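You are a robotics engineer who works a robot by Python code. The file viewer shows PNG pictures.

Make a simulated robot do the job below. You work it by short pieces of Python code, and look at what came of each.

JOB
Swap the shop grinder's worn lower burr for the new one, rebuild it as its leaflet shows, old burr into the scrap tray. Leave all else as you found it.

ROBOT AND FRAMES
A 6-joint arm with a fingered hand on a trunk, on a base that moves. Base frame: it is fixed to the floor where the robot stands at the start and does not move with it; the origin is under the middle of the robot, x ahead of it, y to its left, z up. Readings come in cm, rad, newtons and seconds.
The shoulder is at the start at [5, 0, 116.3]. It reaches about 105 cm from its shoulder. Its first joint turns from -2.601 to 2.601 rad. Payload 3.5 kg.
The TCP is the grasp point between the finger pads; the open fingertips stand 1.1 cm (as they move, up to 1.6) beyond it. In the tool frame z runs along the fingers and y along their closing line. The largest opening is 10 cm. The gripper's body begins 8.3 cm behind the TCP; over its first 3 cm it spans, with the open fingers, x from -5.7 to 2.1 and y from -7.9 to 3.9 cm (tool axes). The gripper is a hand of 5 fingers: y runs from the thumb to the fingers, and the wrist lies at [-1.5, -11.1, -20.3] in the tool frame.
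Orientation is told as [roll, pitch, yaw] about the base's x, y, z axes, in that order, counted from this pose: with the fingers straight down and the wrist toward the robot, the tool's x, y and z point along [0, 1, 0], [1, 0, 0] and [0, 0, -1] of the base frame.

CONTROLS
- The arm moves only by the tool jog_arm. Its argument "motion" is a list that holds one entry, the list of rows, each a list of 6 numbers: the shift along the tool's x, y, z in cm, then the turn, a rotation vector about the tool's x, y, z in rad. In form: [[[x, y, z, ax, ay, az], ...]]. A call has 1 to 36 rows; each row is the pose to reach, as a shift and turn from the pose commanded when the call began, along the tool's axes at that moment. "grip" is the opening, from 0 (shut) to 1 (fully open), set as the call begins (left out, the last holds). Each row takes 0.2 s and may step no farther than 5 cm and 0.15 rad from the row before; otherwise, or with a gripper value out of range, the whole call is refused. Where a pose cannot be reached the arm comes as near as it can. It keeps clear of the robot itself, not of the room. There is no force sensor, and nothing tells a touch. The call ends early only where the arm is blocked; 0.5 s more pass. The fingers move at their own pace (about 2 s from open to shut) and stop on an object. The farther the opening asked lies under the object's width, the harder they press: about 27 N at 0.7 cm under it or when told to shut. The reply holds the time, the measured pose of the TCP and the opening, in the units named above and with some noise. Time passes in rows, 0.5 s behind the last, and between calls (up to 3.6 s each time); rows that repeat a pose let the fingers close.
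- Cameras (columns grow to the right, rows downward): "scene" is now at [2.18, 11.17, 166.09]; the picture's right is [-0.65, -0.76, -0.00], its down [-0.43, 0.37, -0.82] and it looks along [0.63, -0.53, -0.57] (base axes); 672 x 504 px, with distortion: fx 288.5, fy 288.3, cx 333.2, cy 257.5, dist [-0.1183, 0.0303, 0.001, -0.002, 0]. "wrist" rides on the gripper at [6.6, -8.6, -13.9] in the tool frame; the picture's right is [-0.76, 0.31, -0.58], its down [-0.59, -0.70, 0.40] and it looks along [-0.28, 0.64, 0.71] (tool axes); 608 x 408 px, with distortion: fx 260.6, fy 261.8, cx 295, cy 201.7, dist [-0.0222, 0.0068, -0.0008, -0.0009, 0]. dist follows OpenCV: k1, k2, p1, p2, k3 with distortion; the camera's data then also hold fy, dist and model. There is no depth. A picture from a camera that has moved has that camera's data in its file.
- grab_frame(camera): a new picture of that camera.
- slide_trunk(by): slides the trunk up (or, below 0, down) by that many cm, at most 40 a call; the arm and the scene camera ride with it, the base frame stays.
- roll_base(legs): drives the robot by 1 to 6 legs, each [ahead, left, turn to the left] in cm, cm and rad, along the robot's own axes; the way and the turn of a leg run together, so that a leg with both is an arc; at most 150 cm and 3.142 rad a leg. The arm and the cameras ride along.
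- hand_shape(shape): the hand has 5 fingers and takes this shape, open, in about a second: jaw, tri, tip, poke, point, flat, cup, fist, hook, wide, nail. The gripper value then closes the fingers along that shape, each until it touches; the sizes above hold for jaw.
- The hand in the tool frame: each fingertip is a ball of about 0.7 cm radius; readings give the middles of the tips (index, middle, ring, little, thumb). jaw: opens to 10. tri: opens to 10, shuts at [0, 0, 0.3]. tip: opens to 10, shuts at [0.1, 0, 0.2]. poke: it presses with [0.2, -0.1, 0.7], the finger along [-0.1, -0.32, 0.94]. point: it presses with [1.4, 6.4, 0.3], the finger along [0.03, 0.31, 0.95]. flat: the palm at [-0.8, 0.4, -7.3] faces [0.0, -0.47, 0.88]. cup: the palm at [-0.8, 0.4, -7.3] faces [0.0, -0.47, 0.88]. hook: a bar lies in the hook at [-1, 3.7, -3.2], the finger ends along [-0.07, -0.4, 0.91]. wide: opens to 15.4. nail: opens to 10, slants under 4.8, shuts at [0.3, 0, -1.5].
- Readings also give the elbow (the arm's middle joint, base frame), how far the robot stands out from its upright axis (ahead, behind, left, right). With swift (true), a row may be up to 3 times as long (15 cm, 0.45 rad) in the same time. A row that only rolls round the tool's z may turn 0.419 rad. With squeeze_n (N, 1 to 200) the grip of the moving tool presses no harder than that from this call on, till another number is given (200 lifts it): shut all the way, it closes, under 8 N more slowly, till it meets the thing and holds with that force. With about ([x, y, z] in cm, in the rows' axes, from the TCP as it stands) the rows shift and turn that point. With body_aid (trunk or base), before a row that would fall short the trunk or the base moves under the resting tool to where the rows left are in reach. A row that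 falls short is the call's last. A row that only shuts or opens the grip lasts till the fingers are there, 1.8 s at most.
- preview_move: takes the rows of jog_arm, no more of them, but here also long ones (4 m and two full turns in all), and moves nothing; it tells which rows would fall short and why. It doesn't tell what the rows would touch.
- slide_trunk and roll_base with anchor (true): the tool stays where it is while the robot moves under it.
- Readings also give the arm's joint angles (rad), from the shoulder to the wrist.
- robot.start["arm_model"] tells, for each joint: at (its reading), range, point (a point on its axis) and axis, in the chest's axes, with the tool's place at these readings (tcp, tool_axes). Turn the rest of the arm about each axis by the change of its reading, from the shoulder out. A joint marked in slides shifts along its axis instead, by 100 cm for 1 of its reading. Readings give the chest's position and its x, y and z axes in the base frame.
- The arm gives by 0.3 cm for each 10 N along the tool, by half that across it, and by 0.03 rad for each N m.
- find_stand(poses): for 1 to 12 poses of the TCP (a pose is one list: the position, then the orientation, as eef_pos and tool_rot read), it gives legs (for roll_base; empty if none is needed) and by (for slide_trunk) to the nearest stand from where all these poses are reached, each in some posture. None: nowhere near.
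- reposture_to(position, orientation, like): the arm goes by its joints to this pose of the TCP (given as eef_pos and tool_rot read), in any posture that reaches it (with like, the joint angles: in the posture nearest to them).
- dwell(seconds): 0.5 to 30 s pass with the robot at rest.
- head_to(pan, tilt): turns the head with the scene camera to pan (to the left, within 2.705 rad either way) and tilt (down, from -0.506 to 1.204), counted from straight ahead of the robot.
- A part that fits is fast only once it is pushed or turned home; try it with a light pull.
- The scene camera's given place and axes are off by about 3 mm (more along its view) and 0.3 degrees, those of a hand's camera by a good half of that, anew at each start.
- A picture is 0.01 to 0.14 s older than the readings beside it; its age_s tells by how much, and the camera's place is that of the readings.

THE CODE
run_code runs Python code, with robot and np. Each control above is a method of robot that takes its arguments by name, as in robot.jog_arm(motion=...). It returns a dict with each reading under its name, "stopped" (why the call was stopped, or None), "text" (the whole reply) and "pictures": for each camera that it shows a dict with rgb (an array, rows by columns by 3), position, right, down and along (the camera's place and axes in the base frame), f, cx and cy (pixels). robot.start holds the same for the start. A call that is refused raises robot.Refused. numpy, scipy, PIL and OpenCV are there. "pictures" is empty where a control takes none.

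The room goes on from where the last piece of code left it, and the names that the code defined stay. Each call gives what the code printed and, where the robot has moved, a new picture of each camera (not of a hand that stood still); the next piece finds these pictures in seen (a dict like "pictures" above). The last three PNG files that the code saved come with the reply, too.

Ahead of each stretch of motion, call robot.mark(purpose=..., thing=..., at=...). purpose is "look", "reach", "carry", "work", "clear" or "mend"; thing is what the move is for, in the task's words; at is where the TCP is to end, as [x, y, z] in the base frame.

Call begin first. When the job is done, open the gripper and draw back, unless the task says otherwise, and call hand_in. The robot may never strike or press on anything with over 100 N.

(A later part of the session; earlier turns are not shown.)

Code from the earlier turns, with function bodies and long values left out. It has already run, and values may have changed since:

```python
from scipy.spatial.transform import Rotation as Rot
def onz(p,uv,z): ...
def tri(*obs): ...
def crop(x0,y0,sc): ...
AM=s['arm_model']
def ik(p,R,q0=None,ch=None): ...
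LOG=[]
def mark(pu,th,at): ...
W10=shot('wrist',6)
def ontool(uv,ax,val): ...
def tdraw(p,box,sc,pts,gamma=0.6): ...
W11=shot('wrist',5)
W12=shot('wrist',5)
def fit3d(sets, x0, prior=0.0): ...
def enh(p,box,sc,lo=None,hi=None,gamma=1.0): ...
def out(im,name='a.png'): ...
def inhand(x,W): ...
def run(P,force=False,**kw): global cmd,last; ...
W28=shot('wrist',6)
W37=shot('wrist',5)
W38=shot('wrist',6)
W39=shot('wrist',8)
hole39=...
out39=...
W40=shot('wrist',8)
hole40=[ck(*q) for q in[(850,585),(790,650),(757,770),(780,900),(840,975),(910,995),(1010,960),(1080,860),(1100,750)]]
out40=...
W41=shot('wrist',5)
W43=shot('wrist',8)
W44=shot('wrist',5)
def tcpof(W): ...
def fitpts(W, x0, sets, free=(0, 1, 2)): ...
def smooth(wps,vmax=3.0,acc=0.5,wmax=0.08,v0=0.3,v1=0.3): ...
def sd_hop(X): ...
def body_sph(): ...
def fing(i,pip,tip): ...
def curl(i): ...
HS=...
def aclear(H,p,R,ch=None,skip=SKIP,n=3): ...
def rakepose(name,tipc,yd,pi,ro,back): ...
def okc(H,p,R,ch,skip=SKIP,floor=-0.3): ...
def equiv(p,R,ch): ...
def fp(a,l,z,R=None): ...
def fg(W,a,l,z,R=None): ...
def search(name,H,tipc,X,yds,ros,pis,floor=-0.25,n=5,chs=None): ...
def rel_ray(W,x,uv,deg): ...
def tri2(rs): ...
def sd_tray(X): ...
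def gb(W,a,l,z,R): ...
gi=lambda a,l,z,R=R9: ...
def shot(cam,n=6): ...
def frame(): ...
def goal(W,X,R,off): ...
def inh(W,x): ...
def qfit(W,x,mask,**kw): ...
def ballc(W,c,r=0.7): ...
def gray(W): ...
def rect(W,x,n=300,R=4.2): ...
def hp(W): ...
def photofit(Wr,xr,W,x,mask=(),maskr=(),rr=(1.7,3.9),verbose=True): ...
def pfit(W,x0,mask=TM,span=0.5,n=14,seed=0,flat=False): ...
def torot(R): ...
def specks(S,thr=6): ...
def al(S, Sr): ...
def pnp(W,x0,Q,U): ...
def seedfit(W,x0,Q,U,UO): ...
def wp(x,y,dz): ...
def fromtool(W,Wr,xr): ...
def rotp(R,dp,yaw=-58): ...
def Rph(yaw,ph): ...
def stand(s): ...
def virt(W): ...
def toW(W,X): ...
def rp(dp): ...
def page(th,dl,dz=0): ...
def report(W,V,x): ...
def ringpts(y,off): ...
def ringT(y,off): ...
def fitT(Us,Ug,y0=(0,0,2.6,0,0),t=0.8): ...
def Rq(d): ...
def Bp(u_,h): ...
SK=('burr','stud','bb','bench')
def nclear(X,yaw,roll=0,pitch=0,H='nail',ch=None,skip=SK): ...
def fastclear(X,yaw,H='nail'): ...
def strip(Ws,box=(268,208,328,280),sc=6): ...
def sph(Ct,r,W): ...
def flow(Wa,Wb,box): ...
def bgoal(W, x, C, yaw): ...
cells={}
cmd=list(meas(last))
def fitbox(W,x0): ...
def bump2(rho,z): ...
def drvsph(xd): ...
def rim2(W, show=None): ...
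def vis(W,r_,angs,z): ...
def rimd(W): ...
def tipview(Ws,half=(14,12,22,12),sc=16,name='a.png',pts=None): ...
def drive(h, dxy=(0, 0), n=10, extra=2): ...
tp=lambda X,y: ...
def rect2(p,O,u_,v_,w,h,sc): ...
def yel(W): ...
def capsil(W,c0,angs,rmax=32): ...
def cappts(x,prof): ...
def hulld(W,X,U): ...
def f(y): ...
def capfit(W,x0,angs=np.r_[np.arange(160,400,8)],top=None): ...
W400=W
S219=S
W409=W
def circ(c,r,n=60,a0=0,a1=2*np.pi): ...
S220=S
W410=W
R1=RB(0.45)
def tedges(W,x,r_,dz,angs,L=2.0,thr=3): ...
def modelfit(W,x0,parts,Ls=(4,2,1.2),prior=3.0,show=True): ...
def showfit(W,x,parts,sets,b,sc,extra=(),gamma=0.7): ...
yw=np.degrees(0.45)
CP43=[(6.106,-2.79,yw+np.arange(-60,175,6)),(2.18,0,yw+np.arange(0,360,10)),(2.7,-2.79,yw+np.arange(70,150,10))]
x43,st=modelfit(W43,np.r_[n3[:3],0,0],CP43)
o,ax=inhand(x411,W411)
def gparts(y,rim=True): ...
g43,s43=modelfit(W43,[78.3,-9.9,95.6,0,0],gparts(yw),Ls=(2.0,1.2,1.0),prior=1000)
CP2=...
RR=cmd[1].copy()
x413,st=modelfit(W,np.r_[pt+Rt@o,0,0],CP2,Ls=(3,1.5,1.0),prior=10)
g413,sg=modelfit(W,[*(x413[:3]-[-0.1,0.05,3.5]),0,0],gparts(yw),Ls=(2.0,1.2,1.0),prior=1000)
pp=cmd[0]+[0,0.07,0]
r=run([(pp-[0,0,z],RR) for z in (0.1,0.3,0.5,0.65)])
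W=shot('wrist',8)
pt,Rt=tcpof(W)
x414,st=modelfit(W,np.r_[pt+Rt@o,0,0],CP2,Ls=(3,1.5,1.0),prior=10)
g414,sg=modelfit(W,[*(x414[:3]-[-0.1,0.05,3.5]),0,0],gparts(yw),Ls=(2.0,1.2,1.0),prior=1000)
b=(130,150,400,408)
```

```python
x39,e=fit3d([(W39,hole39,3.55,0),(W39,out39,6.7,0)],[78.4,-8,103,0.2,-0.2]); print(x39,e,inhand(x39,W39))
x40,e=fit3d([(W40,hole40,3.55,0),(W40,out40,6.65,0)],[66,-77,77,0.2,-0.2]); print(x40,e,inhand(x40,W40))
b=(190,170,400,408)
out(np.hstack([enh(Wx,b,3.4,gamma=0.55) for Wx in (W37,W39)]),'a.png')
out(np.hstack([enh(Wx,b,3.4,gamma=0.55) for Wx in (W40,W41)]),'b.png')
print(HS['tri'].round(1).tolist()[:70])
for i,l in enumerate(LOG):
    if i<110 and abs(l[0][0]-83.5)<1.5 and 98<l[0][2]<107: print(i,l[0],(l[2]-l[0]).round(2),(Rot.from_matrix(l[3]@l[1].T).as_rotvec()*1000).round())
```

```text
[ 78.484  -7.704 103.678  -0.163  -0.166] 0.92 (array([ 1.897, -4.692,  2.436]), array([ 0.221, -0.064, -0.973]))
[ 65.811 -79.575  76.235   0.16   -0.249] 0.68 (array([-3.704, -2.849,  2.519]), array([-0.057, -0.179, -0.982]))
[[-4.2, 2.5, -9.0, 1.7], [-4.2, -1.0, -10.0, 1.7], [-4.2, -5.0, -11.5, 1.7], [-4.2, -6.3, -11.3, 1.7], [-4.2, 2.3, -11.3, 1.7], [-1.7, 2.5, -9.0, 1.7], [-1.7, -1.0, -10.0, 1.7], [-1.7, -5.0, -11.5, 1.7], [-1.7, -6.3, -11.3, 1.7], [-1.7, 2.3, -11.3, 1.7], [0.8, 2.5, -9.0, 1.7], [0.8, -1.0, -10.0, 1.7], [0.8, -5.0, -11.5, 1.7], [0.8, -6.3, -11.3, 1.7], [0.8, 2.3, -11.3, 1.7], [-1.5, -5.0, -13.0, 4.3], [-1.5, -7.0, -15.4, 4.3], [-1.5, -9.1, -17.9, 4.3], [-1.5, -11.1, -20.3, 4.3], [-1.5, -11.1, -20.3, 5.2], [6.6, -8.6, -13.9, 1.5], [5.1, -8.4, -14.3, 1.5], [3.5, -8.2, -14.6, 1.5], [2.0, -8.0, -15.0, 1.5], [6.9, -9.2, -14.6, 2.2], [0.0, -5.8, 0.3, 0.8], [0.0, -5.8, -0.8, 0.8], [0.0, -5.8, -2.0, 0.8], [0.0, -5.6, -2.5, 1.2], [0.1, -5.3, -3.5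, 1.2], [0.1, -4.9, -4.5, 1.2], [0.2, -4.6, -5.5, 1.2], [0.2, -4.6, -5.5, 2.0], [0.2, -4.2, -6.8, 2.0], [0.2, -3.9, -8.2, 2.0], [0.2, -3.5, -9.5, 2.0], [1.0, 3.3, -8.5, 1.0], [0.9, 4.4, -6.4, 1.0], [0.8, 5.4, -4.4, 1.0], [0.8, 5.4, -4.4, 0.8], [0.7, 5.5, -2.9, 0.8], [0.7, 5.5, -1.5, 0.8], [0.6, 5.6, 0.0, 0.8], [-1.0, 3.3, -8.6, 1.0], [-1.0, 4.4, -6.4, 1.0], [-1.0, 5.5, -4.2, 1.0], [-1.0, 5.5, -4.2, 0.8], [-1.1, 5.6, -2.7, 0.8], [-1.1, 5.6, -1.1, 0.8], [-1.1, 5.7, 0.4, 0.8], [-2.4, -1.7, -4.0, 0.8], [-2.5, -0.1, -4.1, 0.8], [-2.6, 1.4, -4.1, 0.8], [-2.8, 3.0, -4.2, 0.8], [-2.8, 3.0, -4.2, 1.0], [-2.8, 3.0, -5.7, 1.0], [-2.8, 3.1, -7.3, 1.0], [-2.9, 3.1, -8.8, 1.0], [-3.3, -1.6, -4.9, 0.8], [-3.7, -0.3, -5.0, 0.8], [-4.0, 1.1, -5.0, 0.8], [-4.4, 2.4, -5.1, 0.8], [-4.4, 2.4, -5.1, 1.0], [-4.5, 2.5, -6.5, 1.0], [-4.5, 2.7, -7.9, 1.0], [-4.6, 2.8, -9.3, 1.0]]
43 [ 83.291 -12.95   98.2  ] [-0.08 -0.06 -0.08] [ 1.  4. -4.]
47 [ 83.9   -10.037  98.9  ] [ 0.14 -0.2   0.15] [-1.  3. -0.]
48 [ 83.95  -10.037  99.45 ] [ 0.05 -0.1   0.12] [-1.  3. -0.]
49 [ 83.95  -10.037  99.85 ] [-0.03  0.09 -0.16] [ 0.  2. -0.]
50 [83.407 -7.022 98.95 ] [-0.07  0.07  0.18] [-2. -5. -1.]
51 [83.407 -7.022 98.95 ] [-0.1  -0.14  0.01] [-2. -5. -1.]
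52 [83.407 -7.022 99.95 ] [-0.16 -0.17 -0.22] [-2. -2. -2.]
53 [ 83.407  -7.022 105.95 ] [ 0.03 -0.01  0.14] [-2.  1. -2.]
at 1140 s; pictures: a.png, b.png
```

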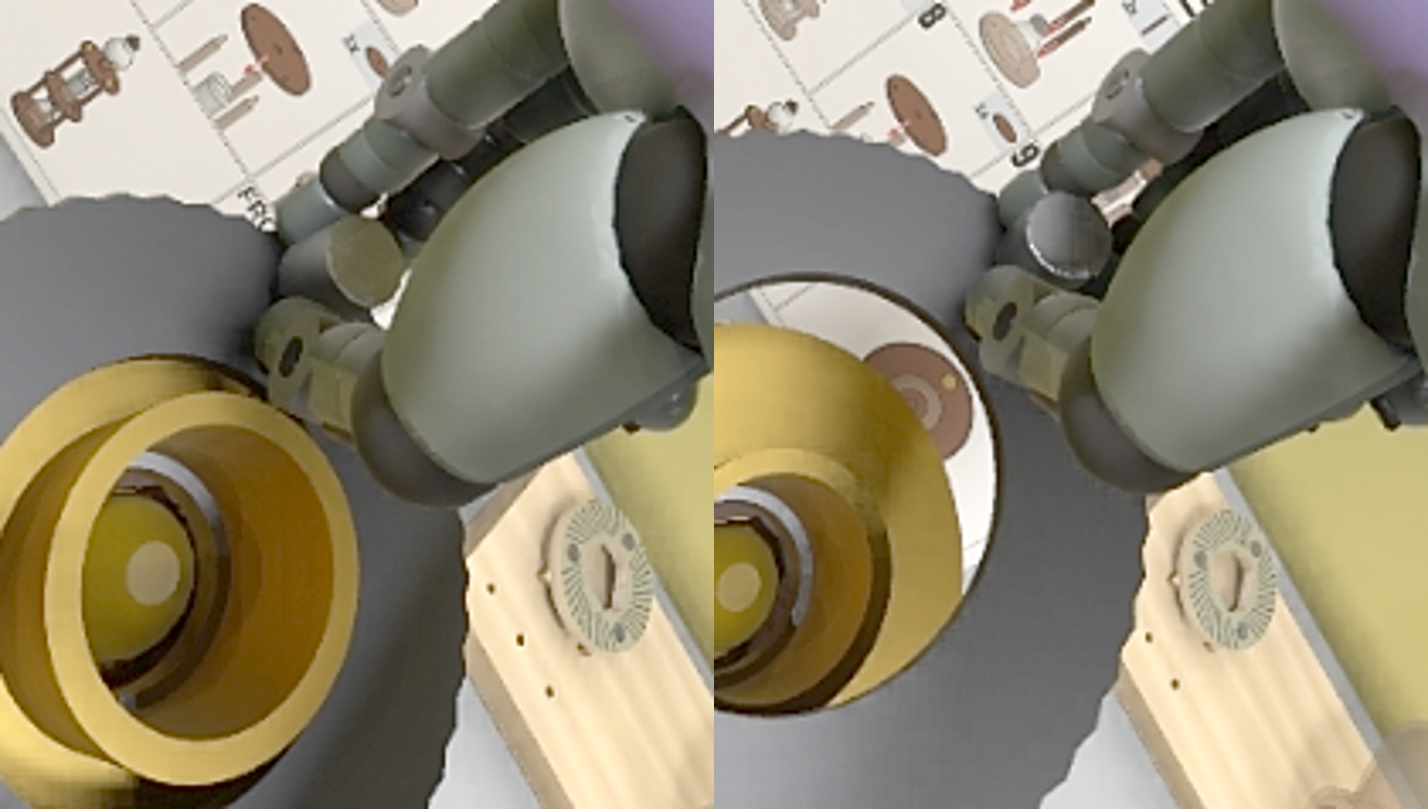

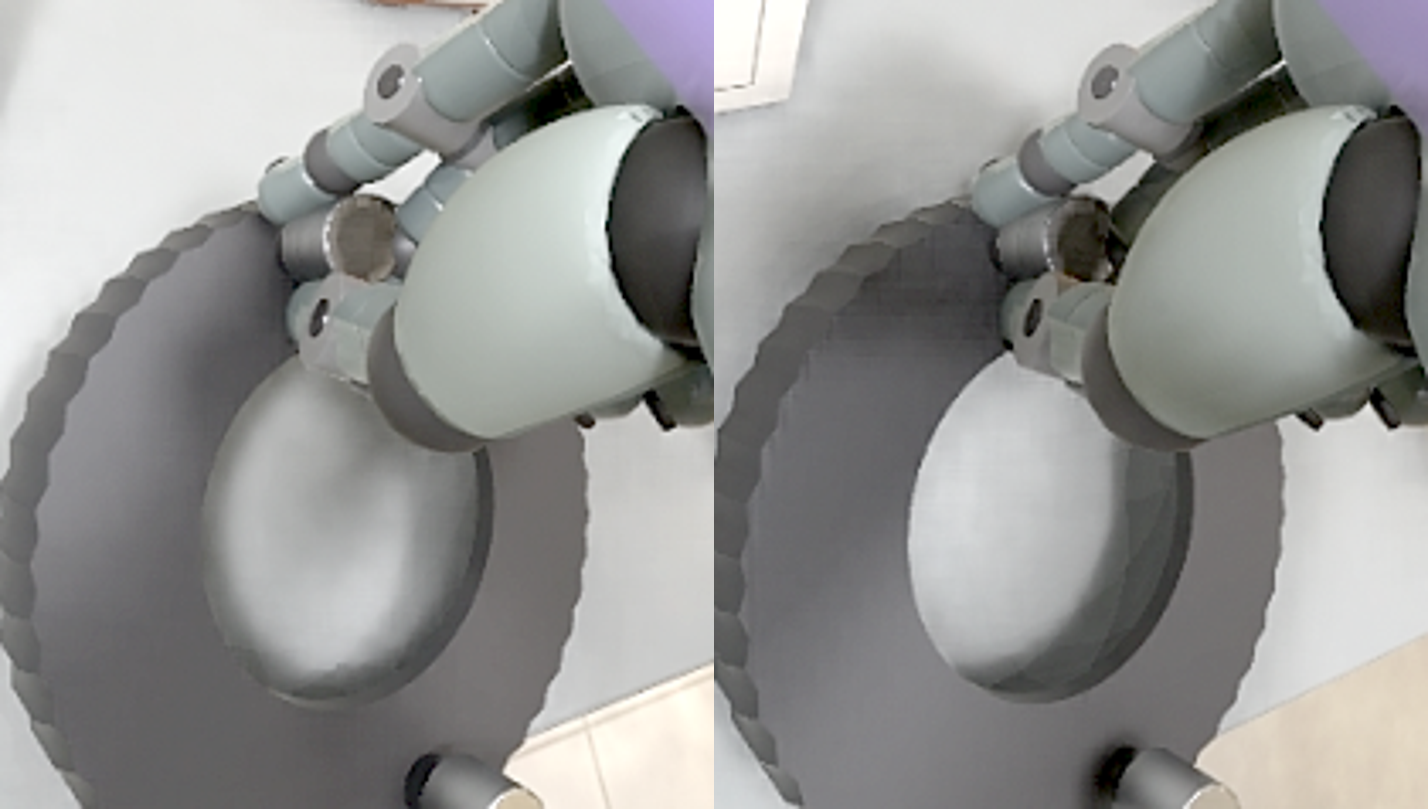

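```python
b=(150,110,430,408)
out(np.hstack([enh(Wx,b,2.8,gamma=0.55) for Wx in (W10,W11)]),'a.png')
out(enh(W12,b,4,gamma=0.55),'b.png')
print(cells[21][700:])
```

```text
0,4)
r11=[c7(*q) for q in[(600,166),(480,185),(370,255),(300,440),(297,550),(330,720),(420,865),(700,1010),(850,975),(965,820),(900,370)]]
r12=[c7(*q) for q in[(560,207),(440,228),(340,295),(258,470),(252,600),(285,770),(365,920),(700,1042),(830,965),(910,845),(870,385)]]
for W,rr in((W11,r11),(W12,r12)):
    x,e=fit3d([(W,rr,6.57,0)],[78.35,-9.75,112.7,0,0]); print(x,e)
draw(W12,'a.png',(130,120,430,408),4,[tcirc(x,6.57),tcirc(x,6.57,dz=-5),tcirc(x,2.6,dz=-10)],gamma=0.8)
at 1140 s; pictures: a.png, b.png
```

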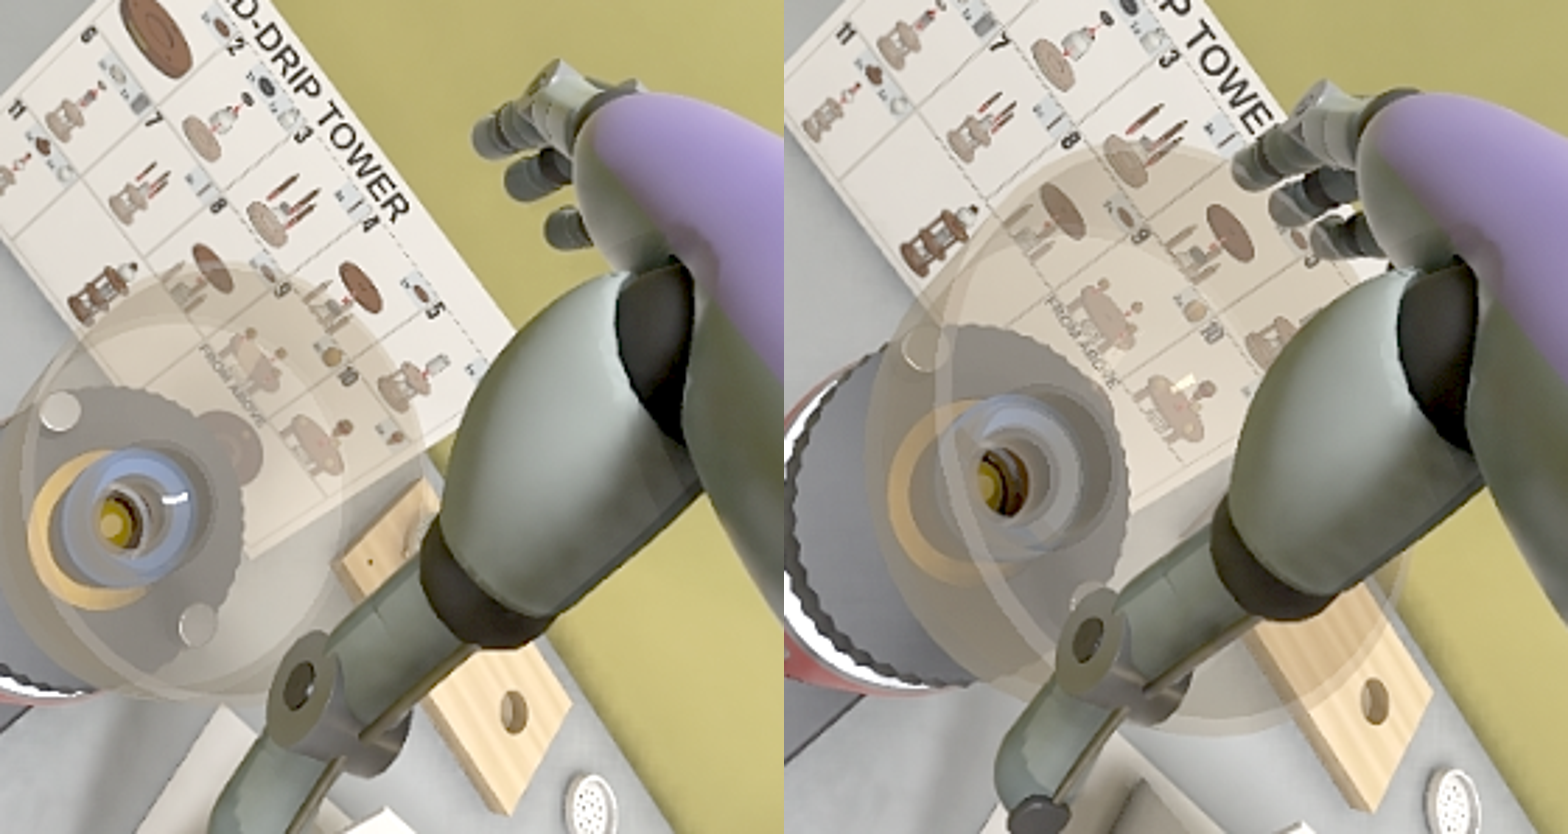

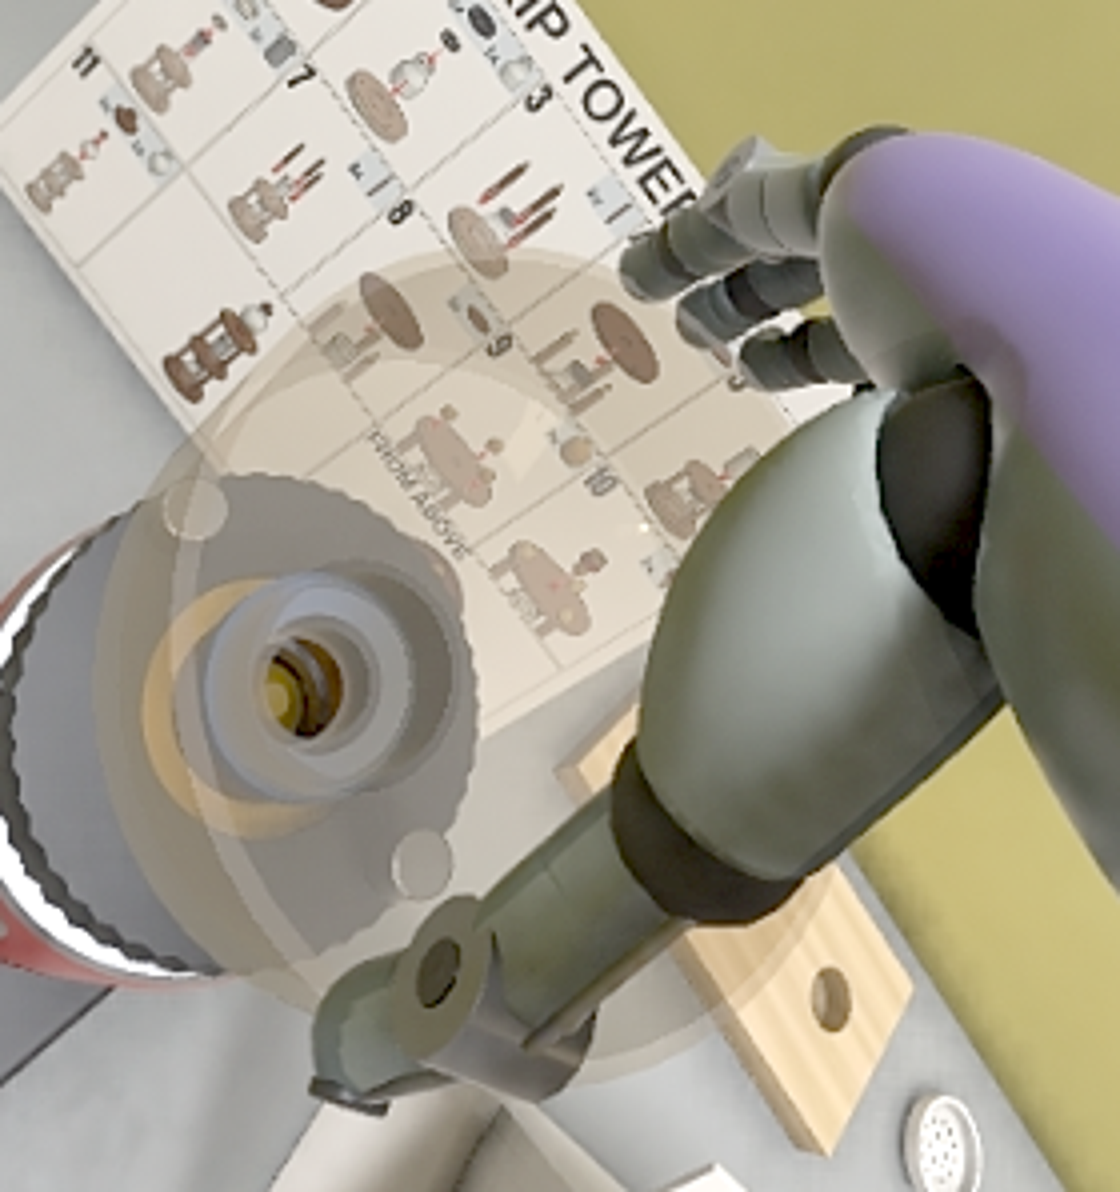

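```python
c=crop(190,170,3.4)
for x_ in (0.7,0.9,1.1): print('W37 IP',ontool(c(292,357),0,x_).round(2),'W40 IP',ontool(c(321,318),0,x_).round(2))
for x_ in (1.4,1.6): print('PIP',ontool(c(400,75),0,x_).round(2))
print('DIP',ontool(c(335,175),0,0.85),'tip',ontool(c(300,212),0,0.85),'thumb ball',ontool(c(290,335),0,0))
c2=crop(150,150,5)
print('W410 IP',ontool(c2(566,798),0,0.9),'PIP',ontool(c2(812,158),0,1.5),'DIP',ontool(c2(738,268),0,0.9))
c3=crop(170,180,8)
print('W400 IP',ontool(c3(812,835),0,0.9),'PIP',ontool(c3(1100,110),0,1.5),'DIP',ontool(c3(975,320),0,0.85))
b=(245,240,345,340)
out(np.hstack([tdraw(W400,b,7,[[0.07,-1.95,0.5]],0.5),tdraw(W37,b,7,[[0.0,-1.6,0.5]],0.5)]),'a.png')
# collar geometry from W409 / W410
c4=crop(280,270,7); c5=crop(320,270,6)
print('knob top',tri((W409,c4(825,778)),(W410,c5(860,742))))
h=fitpts([(W409,[c4(*q) for q in[(457,390),(480,480),(540,560),(625,600),(700,570),(745,490),(760,400),(748,300),(710,215)]]),(W410,[c5(*q) for q in[(432,125),(425,220),(445,330),(490,440),(550,520),(605,547),(670,525),(705,465)]])],[72.5,-80.3,74.7,3.55],fix=(3,)); print('hole',h)
```

```text
W37 IP [ 0.7  -2.52 -0.99] W40 IP [ 0.7  -1.89 -1.49]
W37 IP [ 0.9  -2.73 -1.43] W40 IP [ 0.9  -2.12 -1.92]
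W37 IP [ 1.1  -2.95 -1.87] W40 IP [ 1.1  -2.36 -2.34]
PIP [ 1.4   2.98 -2.3 ]
PIP [ 1.6   2.52 -2.75]
DIP [0.85  1.918 0.082] tip [0.85  1.33  1.058] thumb ball [-0.    -1.162  1.025]
W410 IP [ 0.9   -4.718 -1.575] PIP [ 1.5    3.731 -2.599] DIP [ 0.9    3.45  -0.284]
W400 IP [ 0.9   -3.287 -1.361] PIP [ 1.5    2.54  -2.603] DIP [ 0.85   1.843 -0.373]
knob top (array([ 68.542, -84.534,  76.538]), [0.02, 0.02])
hole (array([ 72.797, -80.751,  74.289,   3.55 ]), 0.8)
at 1140 s; pictures: a.png
```

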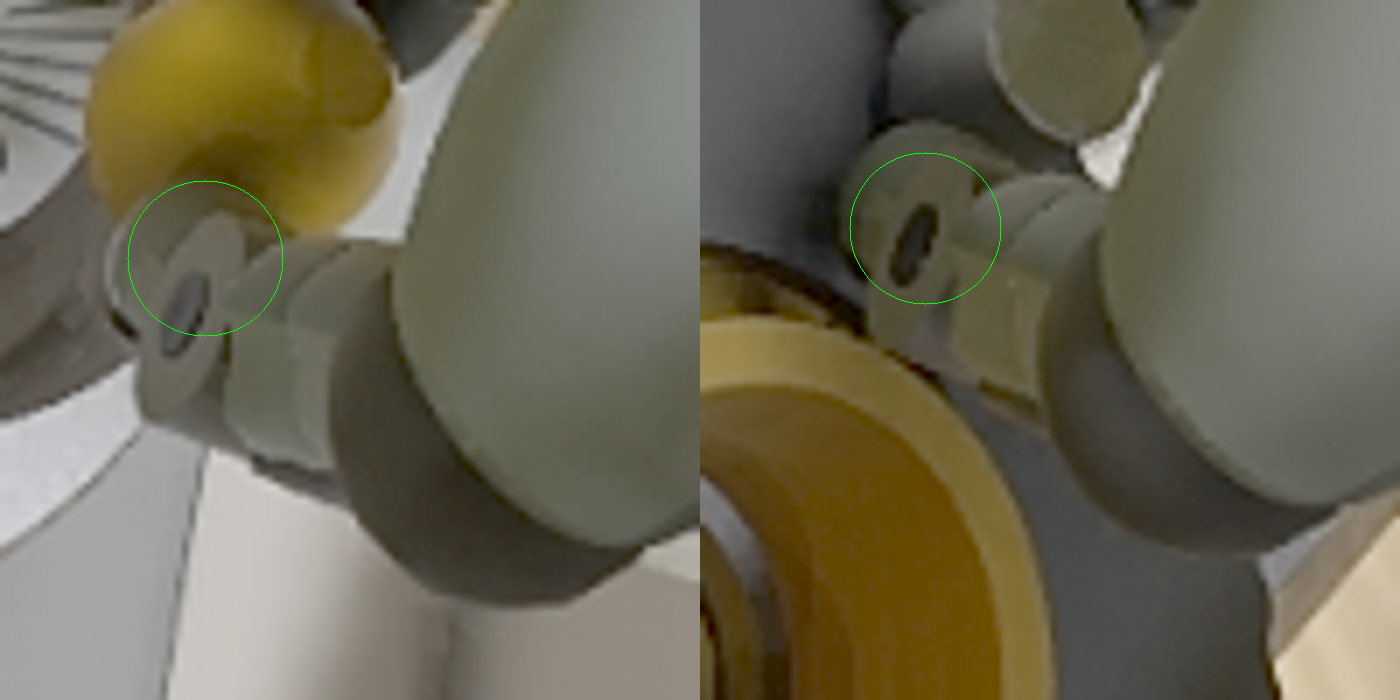

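```python
def seg(a,b,r,n=4): return [np.r_[np.array(a)+(np.array(b)-np.array(a))*t,r] for t in np.linspace(0,1,n)]
def htri(h):
    body=[s for s in HS['tri'][:25]]+[s for s in HS['tri'][50:]]
    th=seg((0,-h,0.5),(0,-h-1.35,-1.5),0.8,3)+seg((0,-h-1.35,-1.5),(0.1,-h*0.5-3.0,-4.6),1.05)+seg((0.2,-h*0.3-3.2,-5.5),(0.2,-3.5,-9.5),2.0)
    fi=[]
    for x in (0.85,-0.85): fi+=seg((x,h,0.45),(x,h*0.8+1.5,-3.2),0.78)+seg((x,h*0.8+1.5,-3.2),(x*1.15,3.3,-8.5),1.0)
    return np.array(body+th+fi)
print(Rph(0,20)@[0,0,1],Rph(0,20)@[0,1,0])
CC=np.array([72.6,-80.5,74.55]); ang=np.radians(36)
H=htri(2.3); SK2=SK+('collar','post1','post2','carrier')
def gp(mode,c,yawd,pit=21):
    u=np.array([np.cos(np.radians(yawd)),np.sin(np.radians(yawd)),0])
    R=Rph(yawd,pit if (Rph(0,20)@[0,0,1])[0]*(1 if mode=='G' else -1)>0 else -pit)
    m=c+u*(5.85 if mode=='C' else -5.85)+[0,0,0.2]
    return m-R@[0,0,0.5],R
for mode in 'CG':
    p,R=gp(mode,CC,36); print(mode,'bench',p,ik(p,R),aclear(H,p,R,skip=SK2,n=4))
    for y in (-90,-70,-50,-30,-10,10,30):
        p,R=gp(mode,np.array([78.5,-9.95,97.6]),y); q,bad=ik(p,R); print('  ',y,q.round(2),bad,aclear(H,p,R,skip=SK2+('rim','body'),n=2))
print(AM['range'])
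```

```text
[-0.342  0.    -0.94 ] [ 0.94   0.    -0.342]
C bench [ 77.478 -76.956  75.217] (array([ 0.655,  1.267,  0.   ,  0.267,  0.288, -1.195, -1.36 ]), []) [(-0.0, 'shop', [1.0, 2.0, -9.0]), (2.3, 'ebase', [1.0, 2.0, 0.0]), (7.0, 'tray', [-4.0, 2.0, -5.0]), (7.5, 'gus', [1.0, 2.0, -11.0])]
   -90 [-0.38  1.58  0.    0.16 -0.26 -1.69  1.96] [] [(7.2, 'shop', [1.0, 3.0, -5.0]), (9.2, 'spout', [0.0, -2.0, 0.0])]
   -70 [-0.37  1.58  0.    0.16 -0.28 -1.59  1.61] [] [(7.2, 'shop', [-3.0, 3.0, -4.0]), (9.9, 'spout', [0.0, -2.0, 0.0])]
   -50 [-0.36  1.58  0.    0.17 -0.26 -1.5   1.27] [] [(7.4, 'shop', [-4.0, 2.0, -5.0]), (10.6, 'spout', [0.0, -2.0, 0.0])]
   -30 [-0.36  1.58  0.    0.19 -0.22 -1.41  0.92] [] [(9.4, 'shop', [-4.0, 2.0, -5.0]), (11.0, 'spout', [0.0, -2.0, 0.0])]
   -10 [-0.37  1.58  0.    0.2  -0.15 -1.35  0.58] [] [(11.2, 'spout', [0.0, -2.0, 0.0]), (12.8, 'shop', [-4.0, 2.0, -5.0])]
   10 [-0.38  1.58  0.    0.21 -0.06 -1.31  0.23] [] [(11.2, 'spout', [0.0, -2.0, 0.0]), (16.2, 'shop', [-3.0, -2.0, -5.0])]
   30 [-0.4   1.58  0.    0.21  0.03 -1.3  -0.11] [] [(11.0, 'spout', [0.0, -2.0, 0.0]), (16.8, 'cold', [-3.0, 3.0, -4.0])]
G bench [ 67.722 -84.044  75.217] (array([ 1.036,  1.151,  0.   ,  0.266,  1.03 , -1.413, -1.967]), []) [(3.5, 'block', [-4.0, -6.0, -11.0]), (3.5, 'drv', [-4.0, -5.0, -12.0]), (3.7, 'ball0', [0.0, -2.0, 0.0]), (10.8, 'tray', [-1.0, 2.0, 0.0])]
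   -90 [-0.7   1.48  0.    0.3  -0.83 -2.1   2.09] [5] [(8.8, 'spout', [-1.0, 2.0, 0.0]), (21.0, 'cold', [7.0, -9.0, -15.0])]
   -70 [-0.76  1.47  0.    0.23 -0.94 -1.87  1.9 ] [] [(7.9, 'spout', [-1.0, 2.0, 0.0]), (21.2, 'shop', [-1.0, 2.0, 0.0])]
   -50 [-0.78  1.46  0.    0.15 -1.   -1.6   1.72] [] [(6.9, 'spout', [0.0, -2.0, 0.0]), (20.6, 'shop', [-1.0, 2.0, 0.0])]
   -30 [-0.76  1.44  0.    0.07 -1.02 -1.27  1.54] [] [(5.5, 'spout', [0.0, -2.0, 0.0]), (19.5, 'shop', [-3.0, 3.0, -4.0])]
   -10 [-0.68  1.42  0.   -0.   -0.97 -0.9   1.3 ] [3] [(4.6, 'spout', [0.0, -2.0, 0.0]), (17.2, 'shop', [-4.0, 2.0, -5.0])]
   10 [-0.52  1.41  0.   -0.04 -0.66 -0.52  0.79] [3] [(4.6, 'spout', [0.0, -2.0, 0.0]), (14.9, 'shop', [-4.0, 2.0, -5.0])]
   30 [-0.33  1.4   0.   -0.05  0.37 -0.42 -0.43] [3] [(5.5, 'spout', [0.0, -2.0, 0.0]), (12.9, 'shop', [-4.0, 2.0, -5.0])]
[[-2.56563, 2.56563], [0.66323, 2.40855], [0.0, 0.0], [0.0, 0.33161], [-2.86234, 2.86234], [-2.00713, 2.00713], [-3.00197, 3.00197]]
at 1140 s; pictures: none, as the robot has not moved
```

```python
def RC(yawd,pit,lean):
    u=np.array([np.cos(np.radians(yawd)),np.sin(np.radians(yawd)),0])
    return Rot.from_rotvec(u*np.radians(lean)).as_matrix()@Rph(yawd,pit)
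def gpC(c,yawd,pit,lean,zt=0.85):
    u=np.array([np.cos(np.radians(yawd)),np.sin(np.radians(yawd)),0]); R=RC(yawd,pit,lean)
    T=c+u*4.1+[0,0,zt]
    return T-R@[0,-1.85,0.42],R
H=htri(2.4)
for pit in (24,28):
  for lean in (0,10,15,20):
    p,R=gpC(CC,36,pit,lean); q,bad=ik(p,R)
    f=[(p+R@[x,1.7,0.48]-CC) for x in (0.85,-0.85)]
    print(pit,lean,p.round(1),q.round(2),bad,aclear(H,p,R,skip=SK2,n=3),'fing',[(round(np.hypot(*v[:2]),2),round(v[2],2)) for v in f])
S=S220
print('leaf corner',onz(S,crop(360,260,9)(603,256),72.2), tri((W409,(311,247)),(W410,(329,222))) if 0 else '')
out(enh(S219,(395,205,490,320),9),'a.png')
```

```text
24 0 [ 77.4 -77.   75. ] [ 0.64  1.27  0.    0.27  0.23 -1.2  -1.33] [] [(-0.4, 'shop', [1.0, 2.0, -11.0]), (2.2, 'ebase', [1.0, 2.0, 0.0]), (6.9, 'tray', [-4.0, 2.0, -5.0])] fing [(np.float64(7.37), np.float64(-0.65)), (np.float64(7.37), np.float64(-0.65))]
24 10 [ 77.4 -76.9  75. ] [ 0.66  1.27  0.    0.31  0.28 -1.38 -1.31] [] [(0.8, 'shop', [1.0, 2.0, -9.0]), (2.0, 'ebase', [1.0, 2.0, 0.0]), (6.0, 'tray', [-4.0, -0.0, -5.0])] fing [(np.float64(7.4), np.float64(-0.48)), (np.float64(7.34), np.float64(-0.77))]
24 15 [ 77.4 -76.9  75. ] [ 0.66  1.27  0.    0.33  0.3  -1.46 -1.3 ] [] [(1.3, 'shop', [1.0, 2.0, -9.0]), (2.0, 'ebase', [1.0, 2.0, 0.0]), (5.6, 'tray', [-4.0, -0.0, -5.0])] fing [(np.float64(7.42), np.float64(-0.38)), (np.float64(7.33), np.float64(-0.82))]
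24 20 [ 77.3 -76.9  75.1] [ 0.67  1.27  0.    0.35  0.32 -1.55 -1.29] [3] [(1.5, 'shop', [1.0, 3.0, -3.0]), (2.0, 'ebase', [1.0, 2.0, 0.0]), (5.2, 'tray', [-3.0, -2.0, -5.0])] fing [(np.float64(7.44), np.float64(-0.27)), (np.float64(7.32), np.float64(-0.85))]
28 0 [ 77.4 -77.   74.9] [ 0.62  1.27  0.    0.28  0.16 -1.22 -1.28] [] [(-0.9, 'shop', [1.0, 2.0, -11.0]), (2.1, 'ebase', [1.0, 2.0, 0.0]), (6.8, 'tray', [-4.0, 2.0, -5.0])] fing [(np.float64(7.26), np.float64(-0.87)), (np.float64(7.26), np.float64(-0.87))]
28 10 [ 77.3 -76.9  74.9] [ 0.64  1.28  0.    0.31  0.21 -1.39 -1.28] [] [(0.5, 'shop', [1.0, 2.0, -11.0]), (1.9, 'ebase', [1.0, 2.0, 0.0]), (6.0, 'tray', [-4.0, -0.0, -5.0])] fing [(np.float64(7.3), np.float64(-0.7)), (np.float64(7.23), np.float64(-0.99))]
28 15 [ 77.3 -76.9  74.9] [ 0.64  1.28  0.    0.33  0.23 -1.48 -1.28] [] [(1.0, 'shop', [1.0, 2.0, -9.0]), (1.8, 'ebase', [1.0, 2.0, 0.0]), (5.6, 'tray', [-4.0, -0.0, -5.0])] fing [(np.float64(7.32), np.float64(-0.59)), (np.float64(7.22), np.float64(-1.03))]
28 20 [ 77.3 -76.9  74.9] [ 0.65  1.27  0.    0.35  0.26 -1.56 -1.27] [3] [(1.4, 'shop', [1.0, 3.0, -3.0]), (1.8, 'ebase', [1.0, 2.0, 0.0]), (5.2, 'tray', [-3.0, -2.0, -5.0])] fing [(np.float64(7.34), np.float64(-0.48)), (np.float64(7.21), np.float64(-1.06))]
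leaf corner [ 76.192 -72.628  72.2  ]
at 1140 s; pictures: a.png
```

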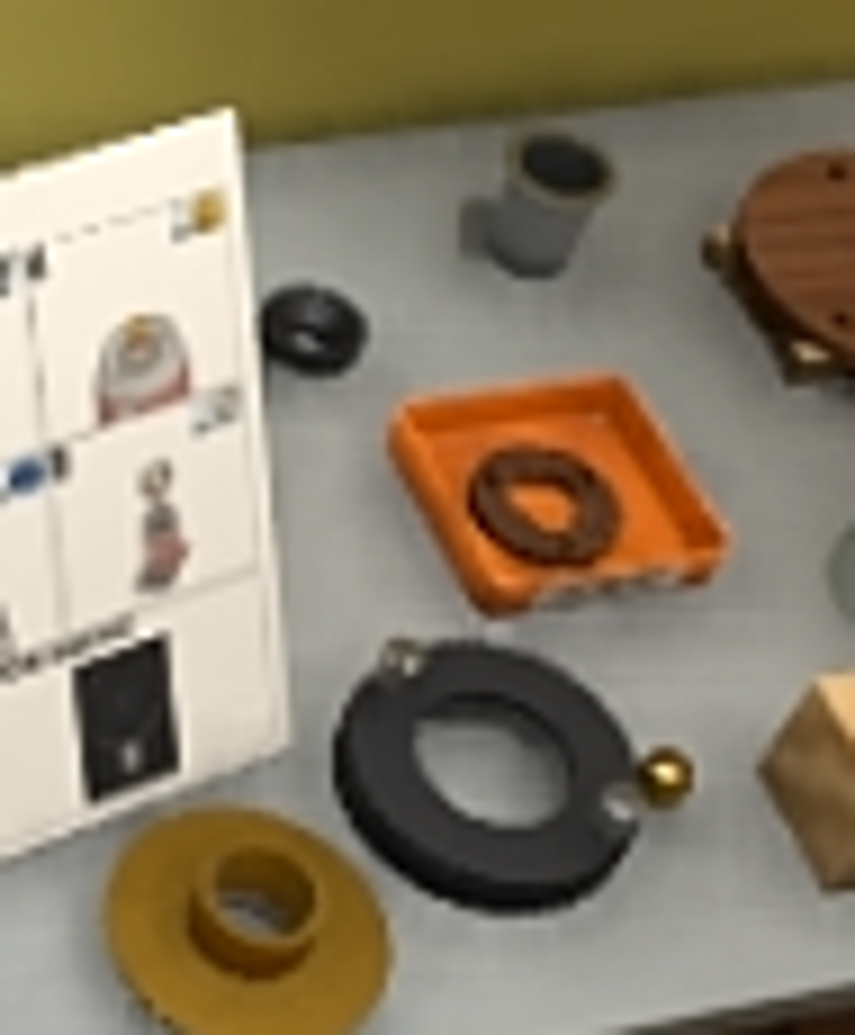

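```python
for pit in (24,27):
    p,R=gpC(CC,-144,pit,0); q,bad=ik(p,R,[0.8,1.2,0,0.2,0.2,-1.2,1.8]); print(pit,p.round(1),q.round(2),bad,aclear(H,p,R,skip=SK2,n=4))
    for y in (-110,-90,-70):
        p,R=gpC(np.array([78.5,-9.95,97.6]),y,pit,0); q,bad=ik(p,R,[-0.38,1.58,0,0.16,-0.26,-1.6,1.9]); print('  ',y,p.round(1),q.round(2),bad,aclear(H,p,R,skip=SK2+('rim','body'),n=2))
pC,RCn=gpC(CC,-144,26,0)
p0=cmd[0].copy(); RR=cmd[1].copy()
P1=[(p0+[0,0,0.45],RR),(p0+[0,0,0.6],RR)]+smooth([(p0+[0,0,0.6],RR),(p0+[0,0,3],RR),((78.5,-10,103.6),R1)],vmax=2,v0=0.6,v1=0.8)[1:]
sv=cmd; cmd=[P1[-1][0],P1[-1][1]]
P2=smooth([((80,-22,105.5),Rph(5,6)),((79,-42,105.5),Rph(-40,14)),((73,-64,102),Rph(-90,21)),((68.3,-80,92),Rph(-130,25)),(pC+[0.3,0.2,9],RCn),(pC+[0,0,5.5],RCn)],vmax=3.8,acc=0.6,wmax=0.13,v0=0.6,v1=0.6)
cmd=sv; q=None; print(len(P1),len(P2))
for i,(p,R) in enumerate(P1+P2):
    q,bad=ik(p,R,q)
    if i%3==0 or bad or i==len(P1+P2)-1: print(i,p.round(1),q.round(2),bad,aclear(HS['tri'],p,R,skip=SK+('carrier',),n=2))
```

```text
24 [ 67.8 -84.   75. ] [ 0.74  1.25  0.    0.22 -0.23 -1.3   1.86] [] [(2.9, 'ball0', [1.0, 2.0, 0.0]), (5.1, 'block', [1.0, 3.0, -7.0]), (7.1, 'drv', [1.0, 2.0, -11.0]), (11.1, 'tray', [0.0, -4.0, -2.0])]
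   -110 [ 76.5 -15.6  98.1] [-0.38  1.58  0.    0.14 -0.17 -1.74  2.31] [] [(8.0, 'spout', [-1.0, 2.0, 0.0]), (8.9, 'shop', [1.0, 3.0, -5.0])]
   -90 [ 78.5 -15.9  98.1] [-0.37  1.58  0.    0.15 -0.21 -1.67  1.94] [] [(6.9, 'shop', [1.0, 3.0, -5.0]), (9.1, 'spout', [0.0, -2.0, 0.0])]
   -70 [ 80.5 -15.6  98.1] [-0.35  1.58  0.    0.16 -0.23 -1.59  1.59] [] [(6.9, 'shop', [-3.0, 3.0, -6.0]), (9.9, 'spout', [0.0, -2.0, 0.0])]
27 [ 67.8 -84.   74.9] [ 0.76  1.24  0.    0.22 -0.18 -1.28  1.83] [] [(2.8, 'ball0', [1.0, 2.0, 0.0]), (4.9, 'block', [1.0, 2.0, -9.0]), (6.8, 'drv', [7.0, -9.0, -15.0]), (11.2, 'tray', [0.0, -4.0, -2.0])]
   -110 [ 76.5 -15.5  98. ] [-0.37  1.58  0.    0.13 -0.13 -1.7   2.3 ] [] [(7.8, 'spout', [-1.0, 2.0, 0.0]), (8.8, 'shop', [1.0, 3.0, -5.0])]
   -90 [ 78.5 -15.9  98. ] [-0.35  1.58  0.    0.15 -0.16 -1.64  1.93] [] [(6.6, 'shop', [1.0, 3.0, -7.0]), (9.2, 'spout', [0.0, -2.0, 0.0])]
   -70 [ 80.5 -15.5  98. ] [-0.33  1.58  0.    0.16 -0.17 -1.58  1.57] [] [(6.5, 'shop', [-3.0, 3.0, -6.0]), (9.9, 'spout', [0.0, -2.0, 0.0])]
6 30
0 [78.6 -9.8 97.8] [-0.4   1.53  0.    0.07 -0.03 -0.89 -0.03] [] [(1.0, 'rim', [-1.0, 6.0, 0.0]), (4.0, 'body', [-1.0, 6.0, 0.0])]
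3 [ 78.6  -9.8 101.1] [-0.4   1.59  0.    0.07 -0.01 -0.95 -0.04] [] [(4.4, 'rim', [-1.0, 6.0, 0.0]), (7.4, 'body', [-1.0, 6.0, 0.0])]
6 [ 78.7 -10.8 103.8] [-0.37  1.64  0.    0.07  0.03 -1.   -0.04] [] [(7.0, 'rim', [-1.0, 6.0, 0.0]), (10.0, 'body', [-1.0, 6.0, 0.0])]
9 [ 79.6 -16.7 105. ] [-0.3   1.67  0.    0.07 -0.04 -1.08  0.08] [] [(8.5, 'rim', [-1.0, 6.0, 0.0]), (10.9, 'body', [-1.0, 6.0, 0.0])]
12 [ 79.9 -26.5 105.5] [-0.17  1.69  0.    0.06 -0.13 -1.2   0.3 ] [] [(6.2, 'shop', [-1.0, 6.0, 0.0]), (11.3, 'body', [-1.0, 6.0, 0.0])]
15 [ 79.5 -36.1 105.5] [-0.04  1.7   0.    0.07 -0.21 -1.31  0.54] [] [(4.7, 'shop', [-1.0, 6.0, 0.0]), (11.0, 'gus', [-1.0, 6.0, 0.0])]
18 [ 78.5 -45.7 105.4] [ 0.11  1.7   0.    0.08 -0.25 -1.42  0.75] [] [(5.8, 'shop', [1.0, 6.0, 0.0]), (14.5, 'gus', [0.0, -6.0, 0.0])]
21 [ 75.8 -55.4 104. ] [ 0.28  1.68  0.    0.08 -0.26 -1.48  0.96] [] [(10.1, 'shop', [1.0, 6.0, 0.0]), (11.5, 'gus', [1.0, 6.0, 0.0])]
24 [ 72.8 -64.6 101.8] [ 0.44  1.64  0.    0.1  -0.25 -1.54  1.17] [] [(14.9, 'shop', [1.0, 6.0, 0.0]), (15.6, 'gus', [1.0, 6.0, 0.0])]
27 [ 69.7 -74.1  97.2] [ 0.61  1.57  0.    0.13 -0.23 -1.52  1.39] [] [(15.3, 'drv', [1.0, 5.0, -4.0]), (15.6, 'shop', [0.0, -6.0, 0.0])]
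30 [ 68.2 -81.4  90. ] [ 0.72  1.46  0.    0.17 -0.2  -1.47  1.66] [] [(8.9, 'drv', [1.0, 2.0, -9.0]), (9.4, 'post2', [-1.0, 6.0, 0.0])]
33 [ 68.  -83.9  82.8] [ 0.75  1.35  0.    0.2  -0.19 -1.4   1.82] [] [(3.8, 'post2', [-1.0, 6.0, 0.0]), (5.6, 'collar', [-1.0, 6.0, 0.0])]
35 [ 67.8 -84.   80.5] [ 0.75  1.32  0.    0.2  -0.19 -1.37  1.82] [] [(3.3, 'post2', [1.0, 6.0, 0.0]), (4.2, 'collar', [-1.0, 6.0, 0.0])]
at 1140 s; pictures: none, as the robot has not moved
```

```python
mark('clear','upper burr carrier',(78.5,-10,103.6))
r=run(P1,grip=0.7)
W=shot('wrist',8); W415=W
x415,st=modelfit(W,x414,CP43,Ls=(3,1.5,1.0),prior=3)
g415,sg=modelfit(W,[*(x415[:3]-[-0.1,0.05,3.6]),0,0],gparts(yw),Ls=(2.0,1.2,1.0),prior=1000)
print('now',x415[:3]-g415[:3],'orig',x43[:3]-g43[:3])
b=(130,170,330,400)
out(np.hstack([enh(W,b,4,gamma=0.7),enh(W43,b,4,gamma=0.7)]),'a.png')
```

```text
t 1141.6 pos [ 78.608  -9.859 103.55 ] err [ 0.108  0.141 -0.05 ] rerr [-6. -2.  1.] gap 7.07 q [-0.387, 1.637, 0.0, 0.072, 0.028, -0.993, -0.054]
fit [ 78.39  -10.045  99.165] [-0.2  0.4] rms 0.33 [39, 36, 8] in hand [-0.01 -0.2   4.61] [-0.003  0.002 -1.   ]
fit [78.508 -9.978 95.622] [ 0. -0.] rms 0.21 [19, 31, 13] in hand [ 0.02 -0.05  8.15] [-0.004 -0.006 -1.   ]
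now [-0.118 -0.068  3.543] orig [-0.12   0.058  3.662]
at 1142 s; pictures: scene, wrist, a.png
```

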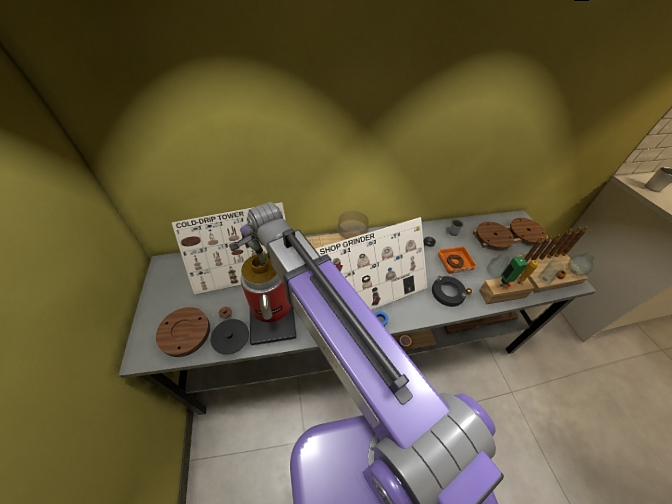

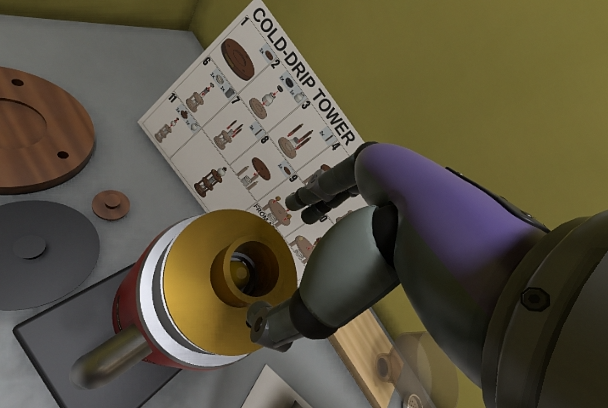

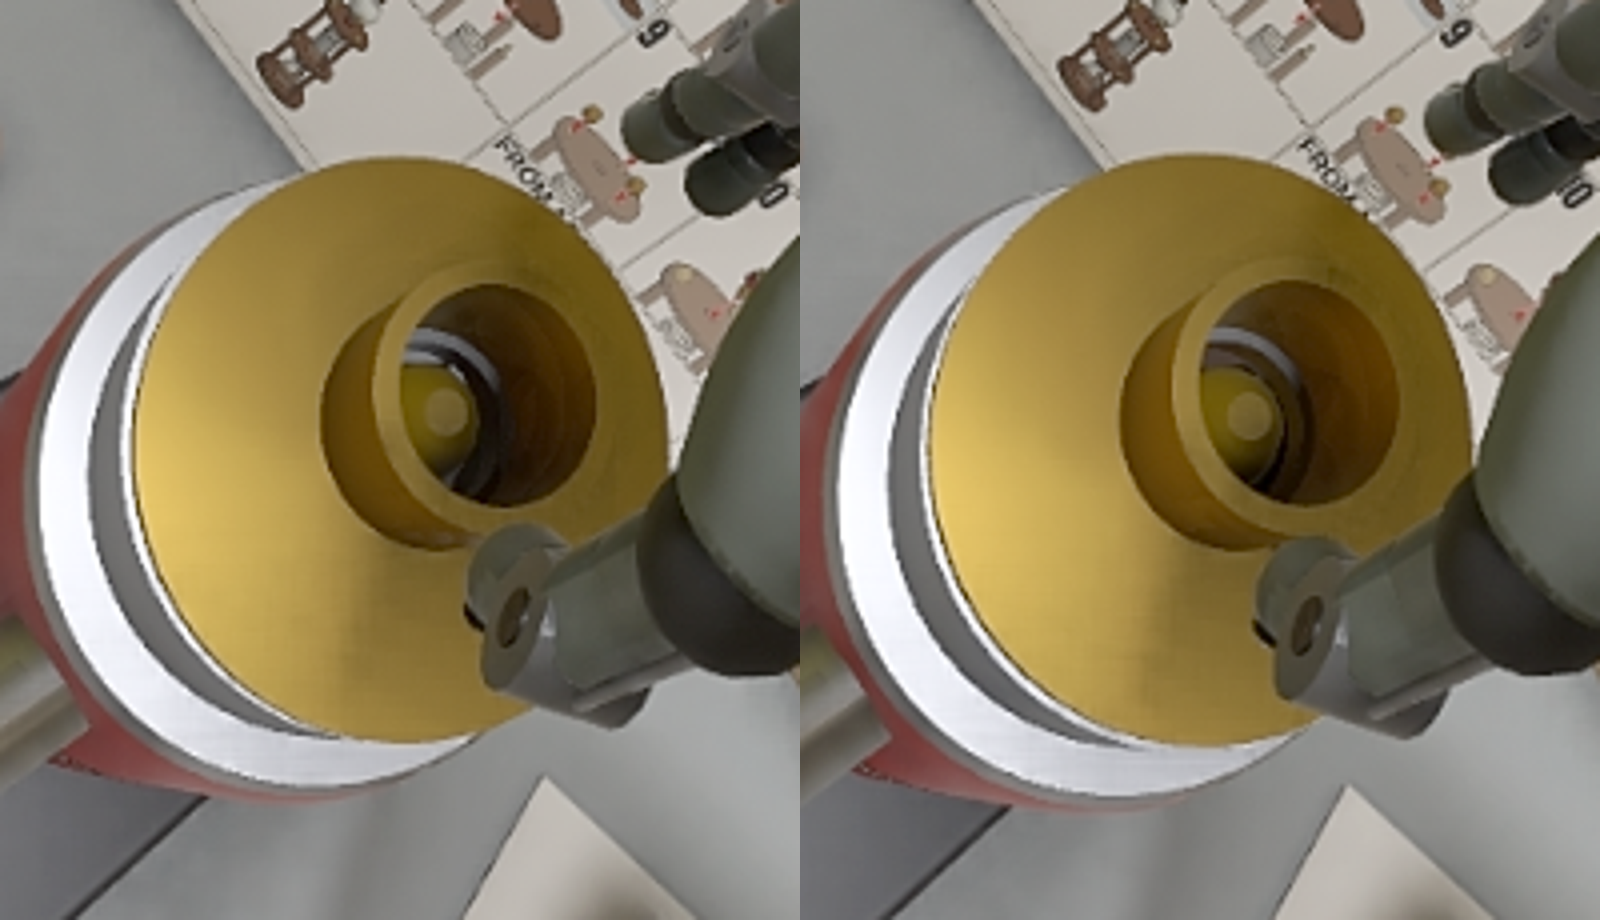

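```python
mark('reach','collar',pC)
r=run(P2,grip=0.4); print(r['fingertips'])
W=shot('wrist',10); W416=W
out(enh(W,(110,160,410,408),4.2,gamma=0.6),'a.png')
```

```text
t 1148.8 pos [ 67.982 -84.011  80.58 ] err [ 0.193 -0.015  0.113] rerr [0. 3. 3.] gap 3.98 q [0.747, 1.325, 0.0, 0.204, -0.194, -1.372, 1.824]
[[0.97, 2.66, 0.39], [-0.95, 2.72, 0.4], [-2.37, -1.66, -4.11], [-3.4, -1.69, -4.74], [-0.04, -2.79, 0.28]]
at 1149 s; pictures: scene, wrist, a.png
```

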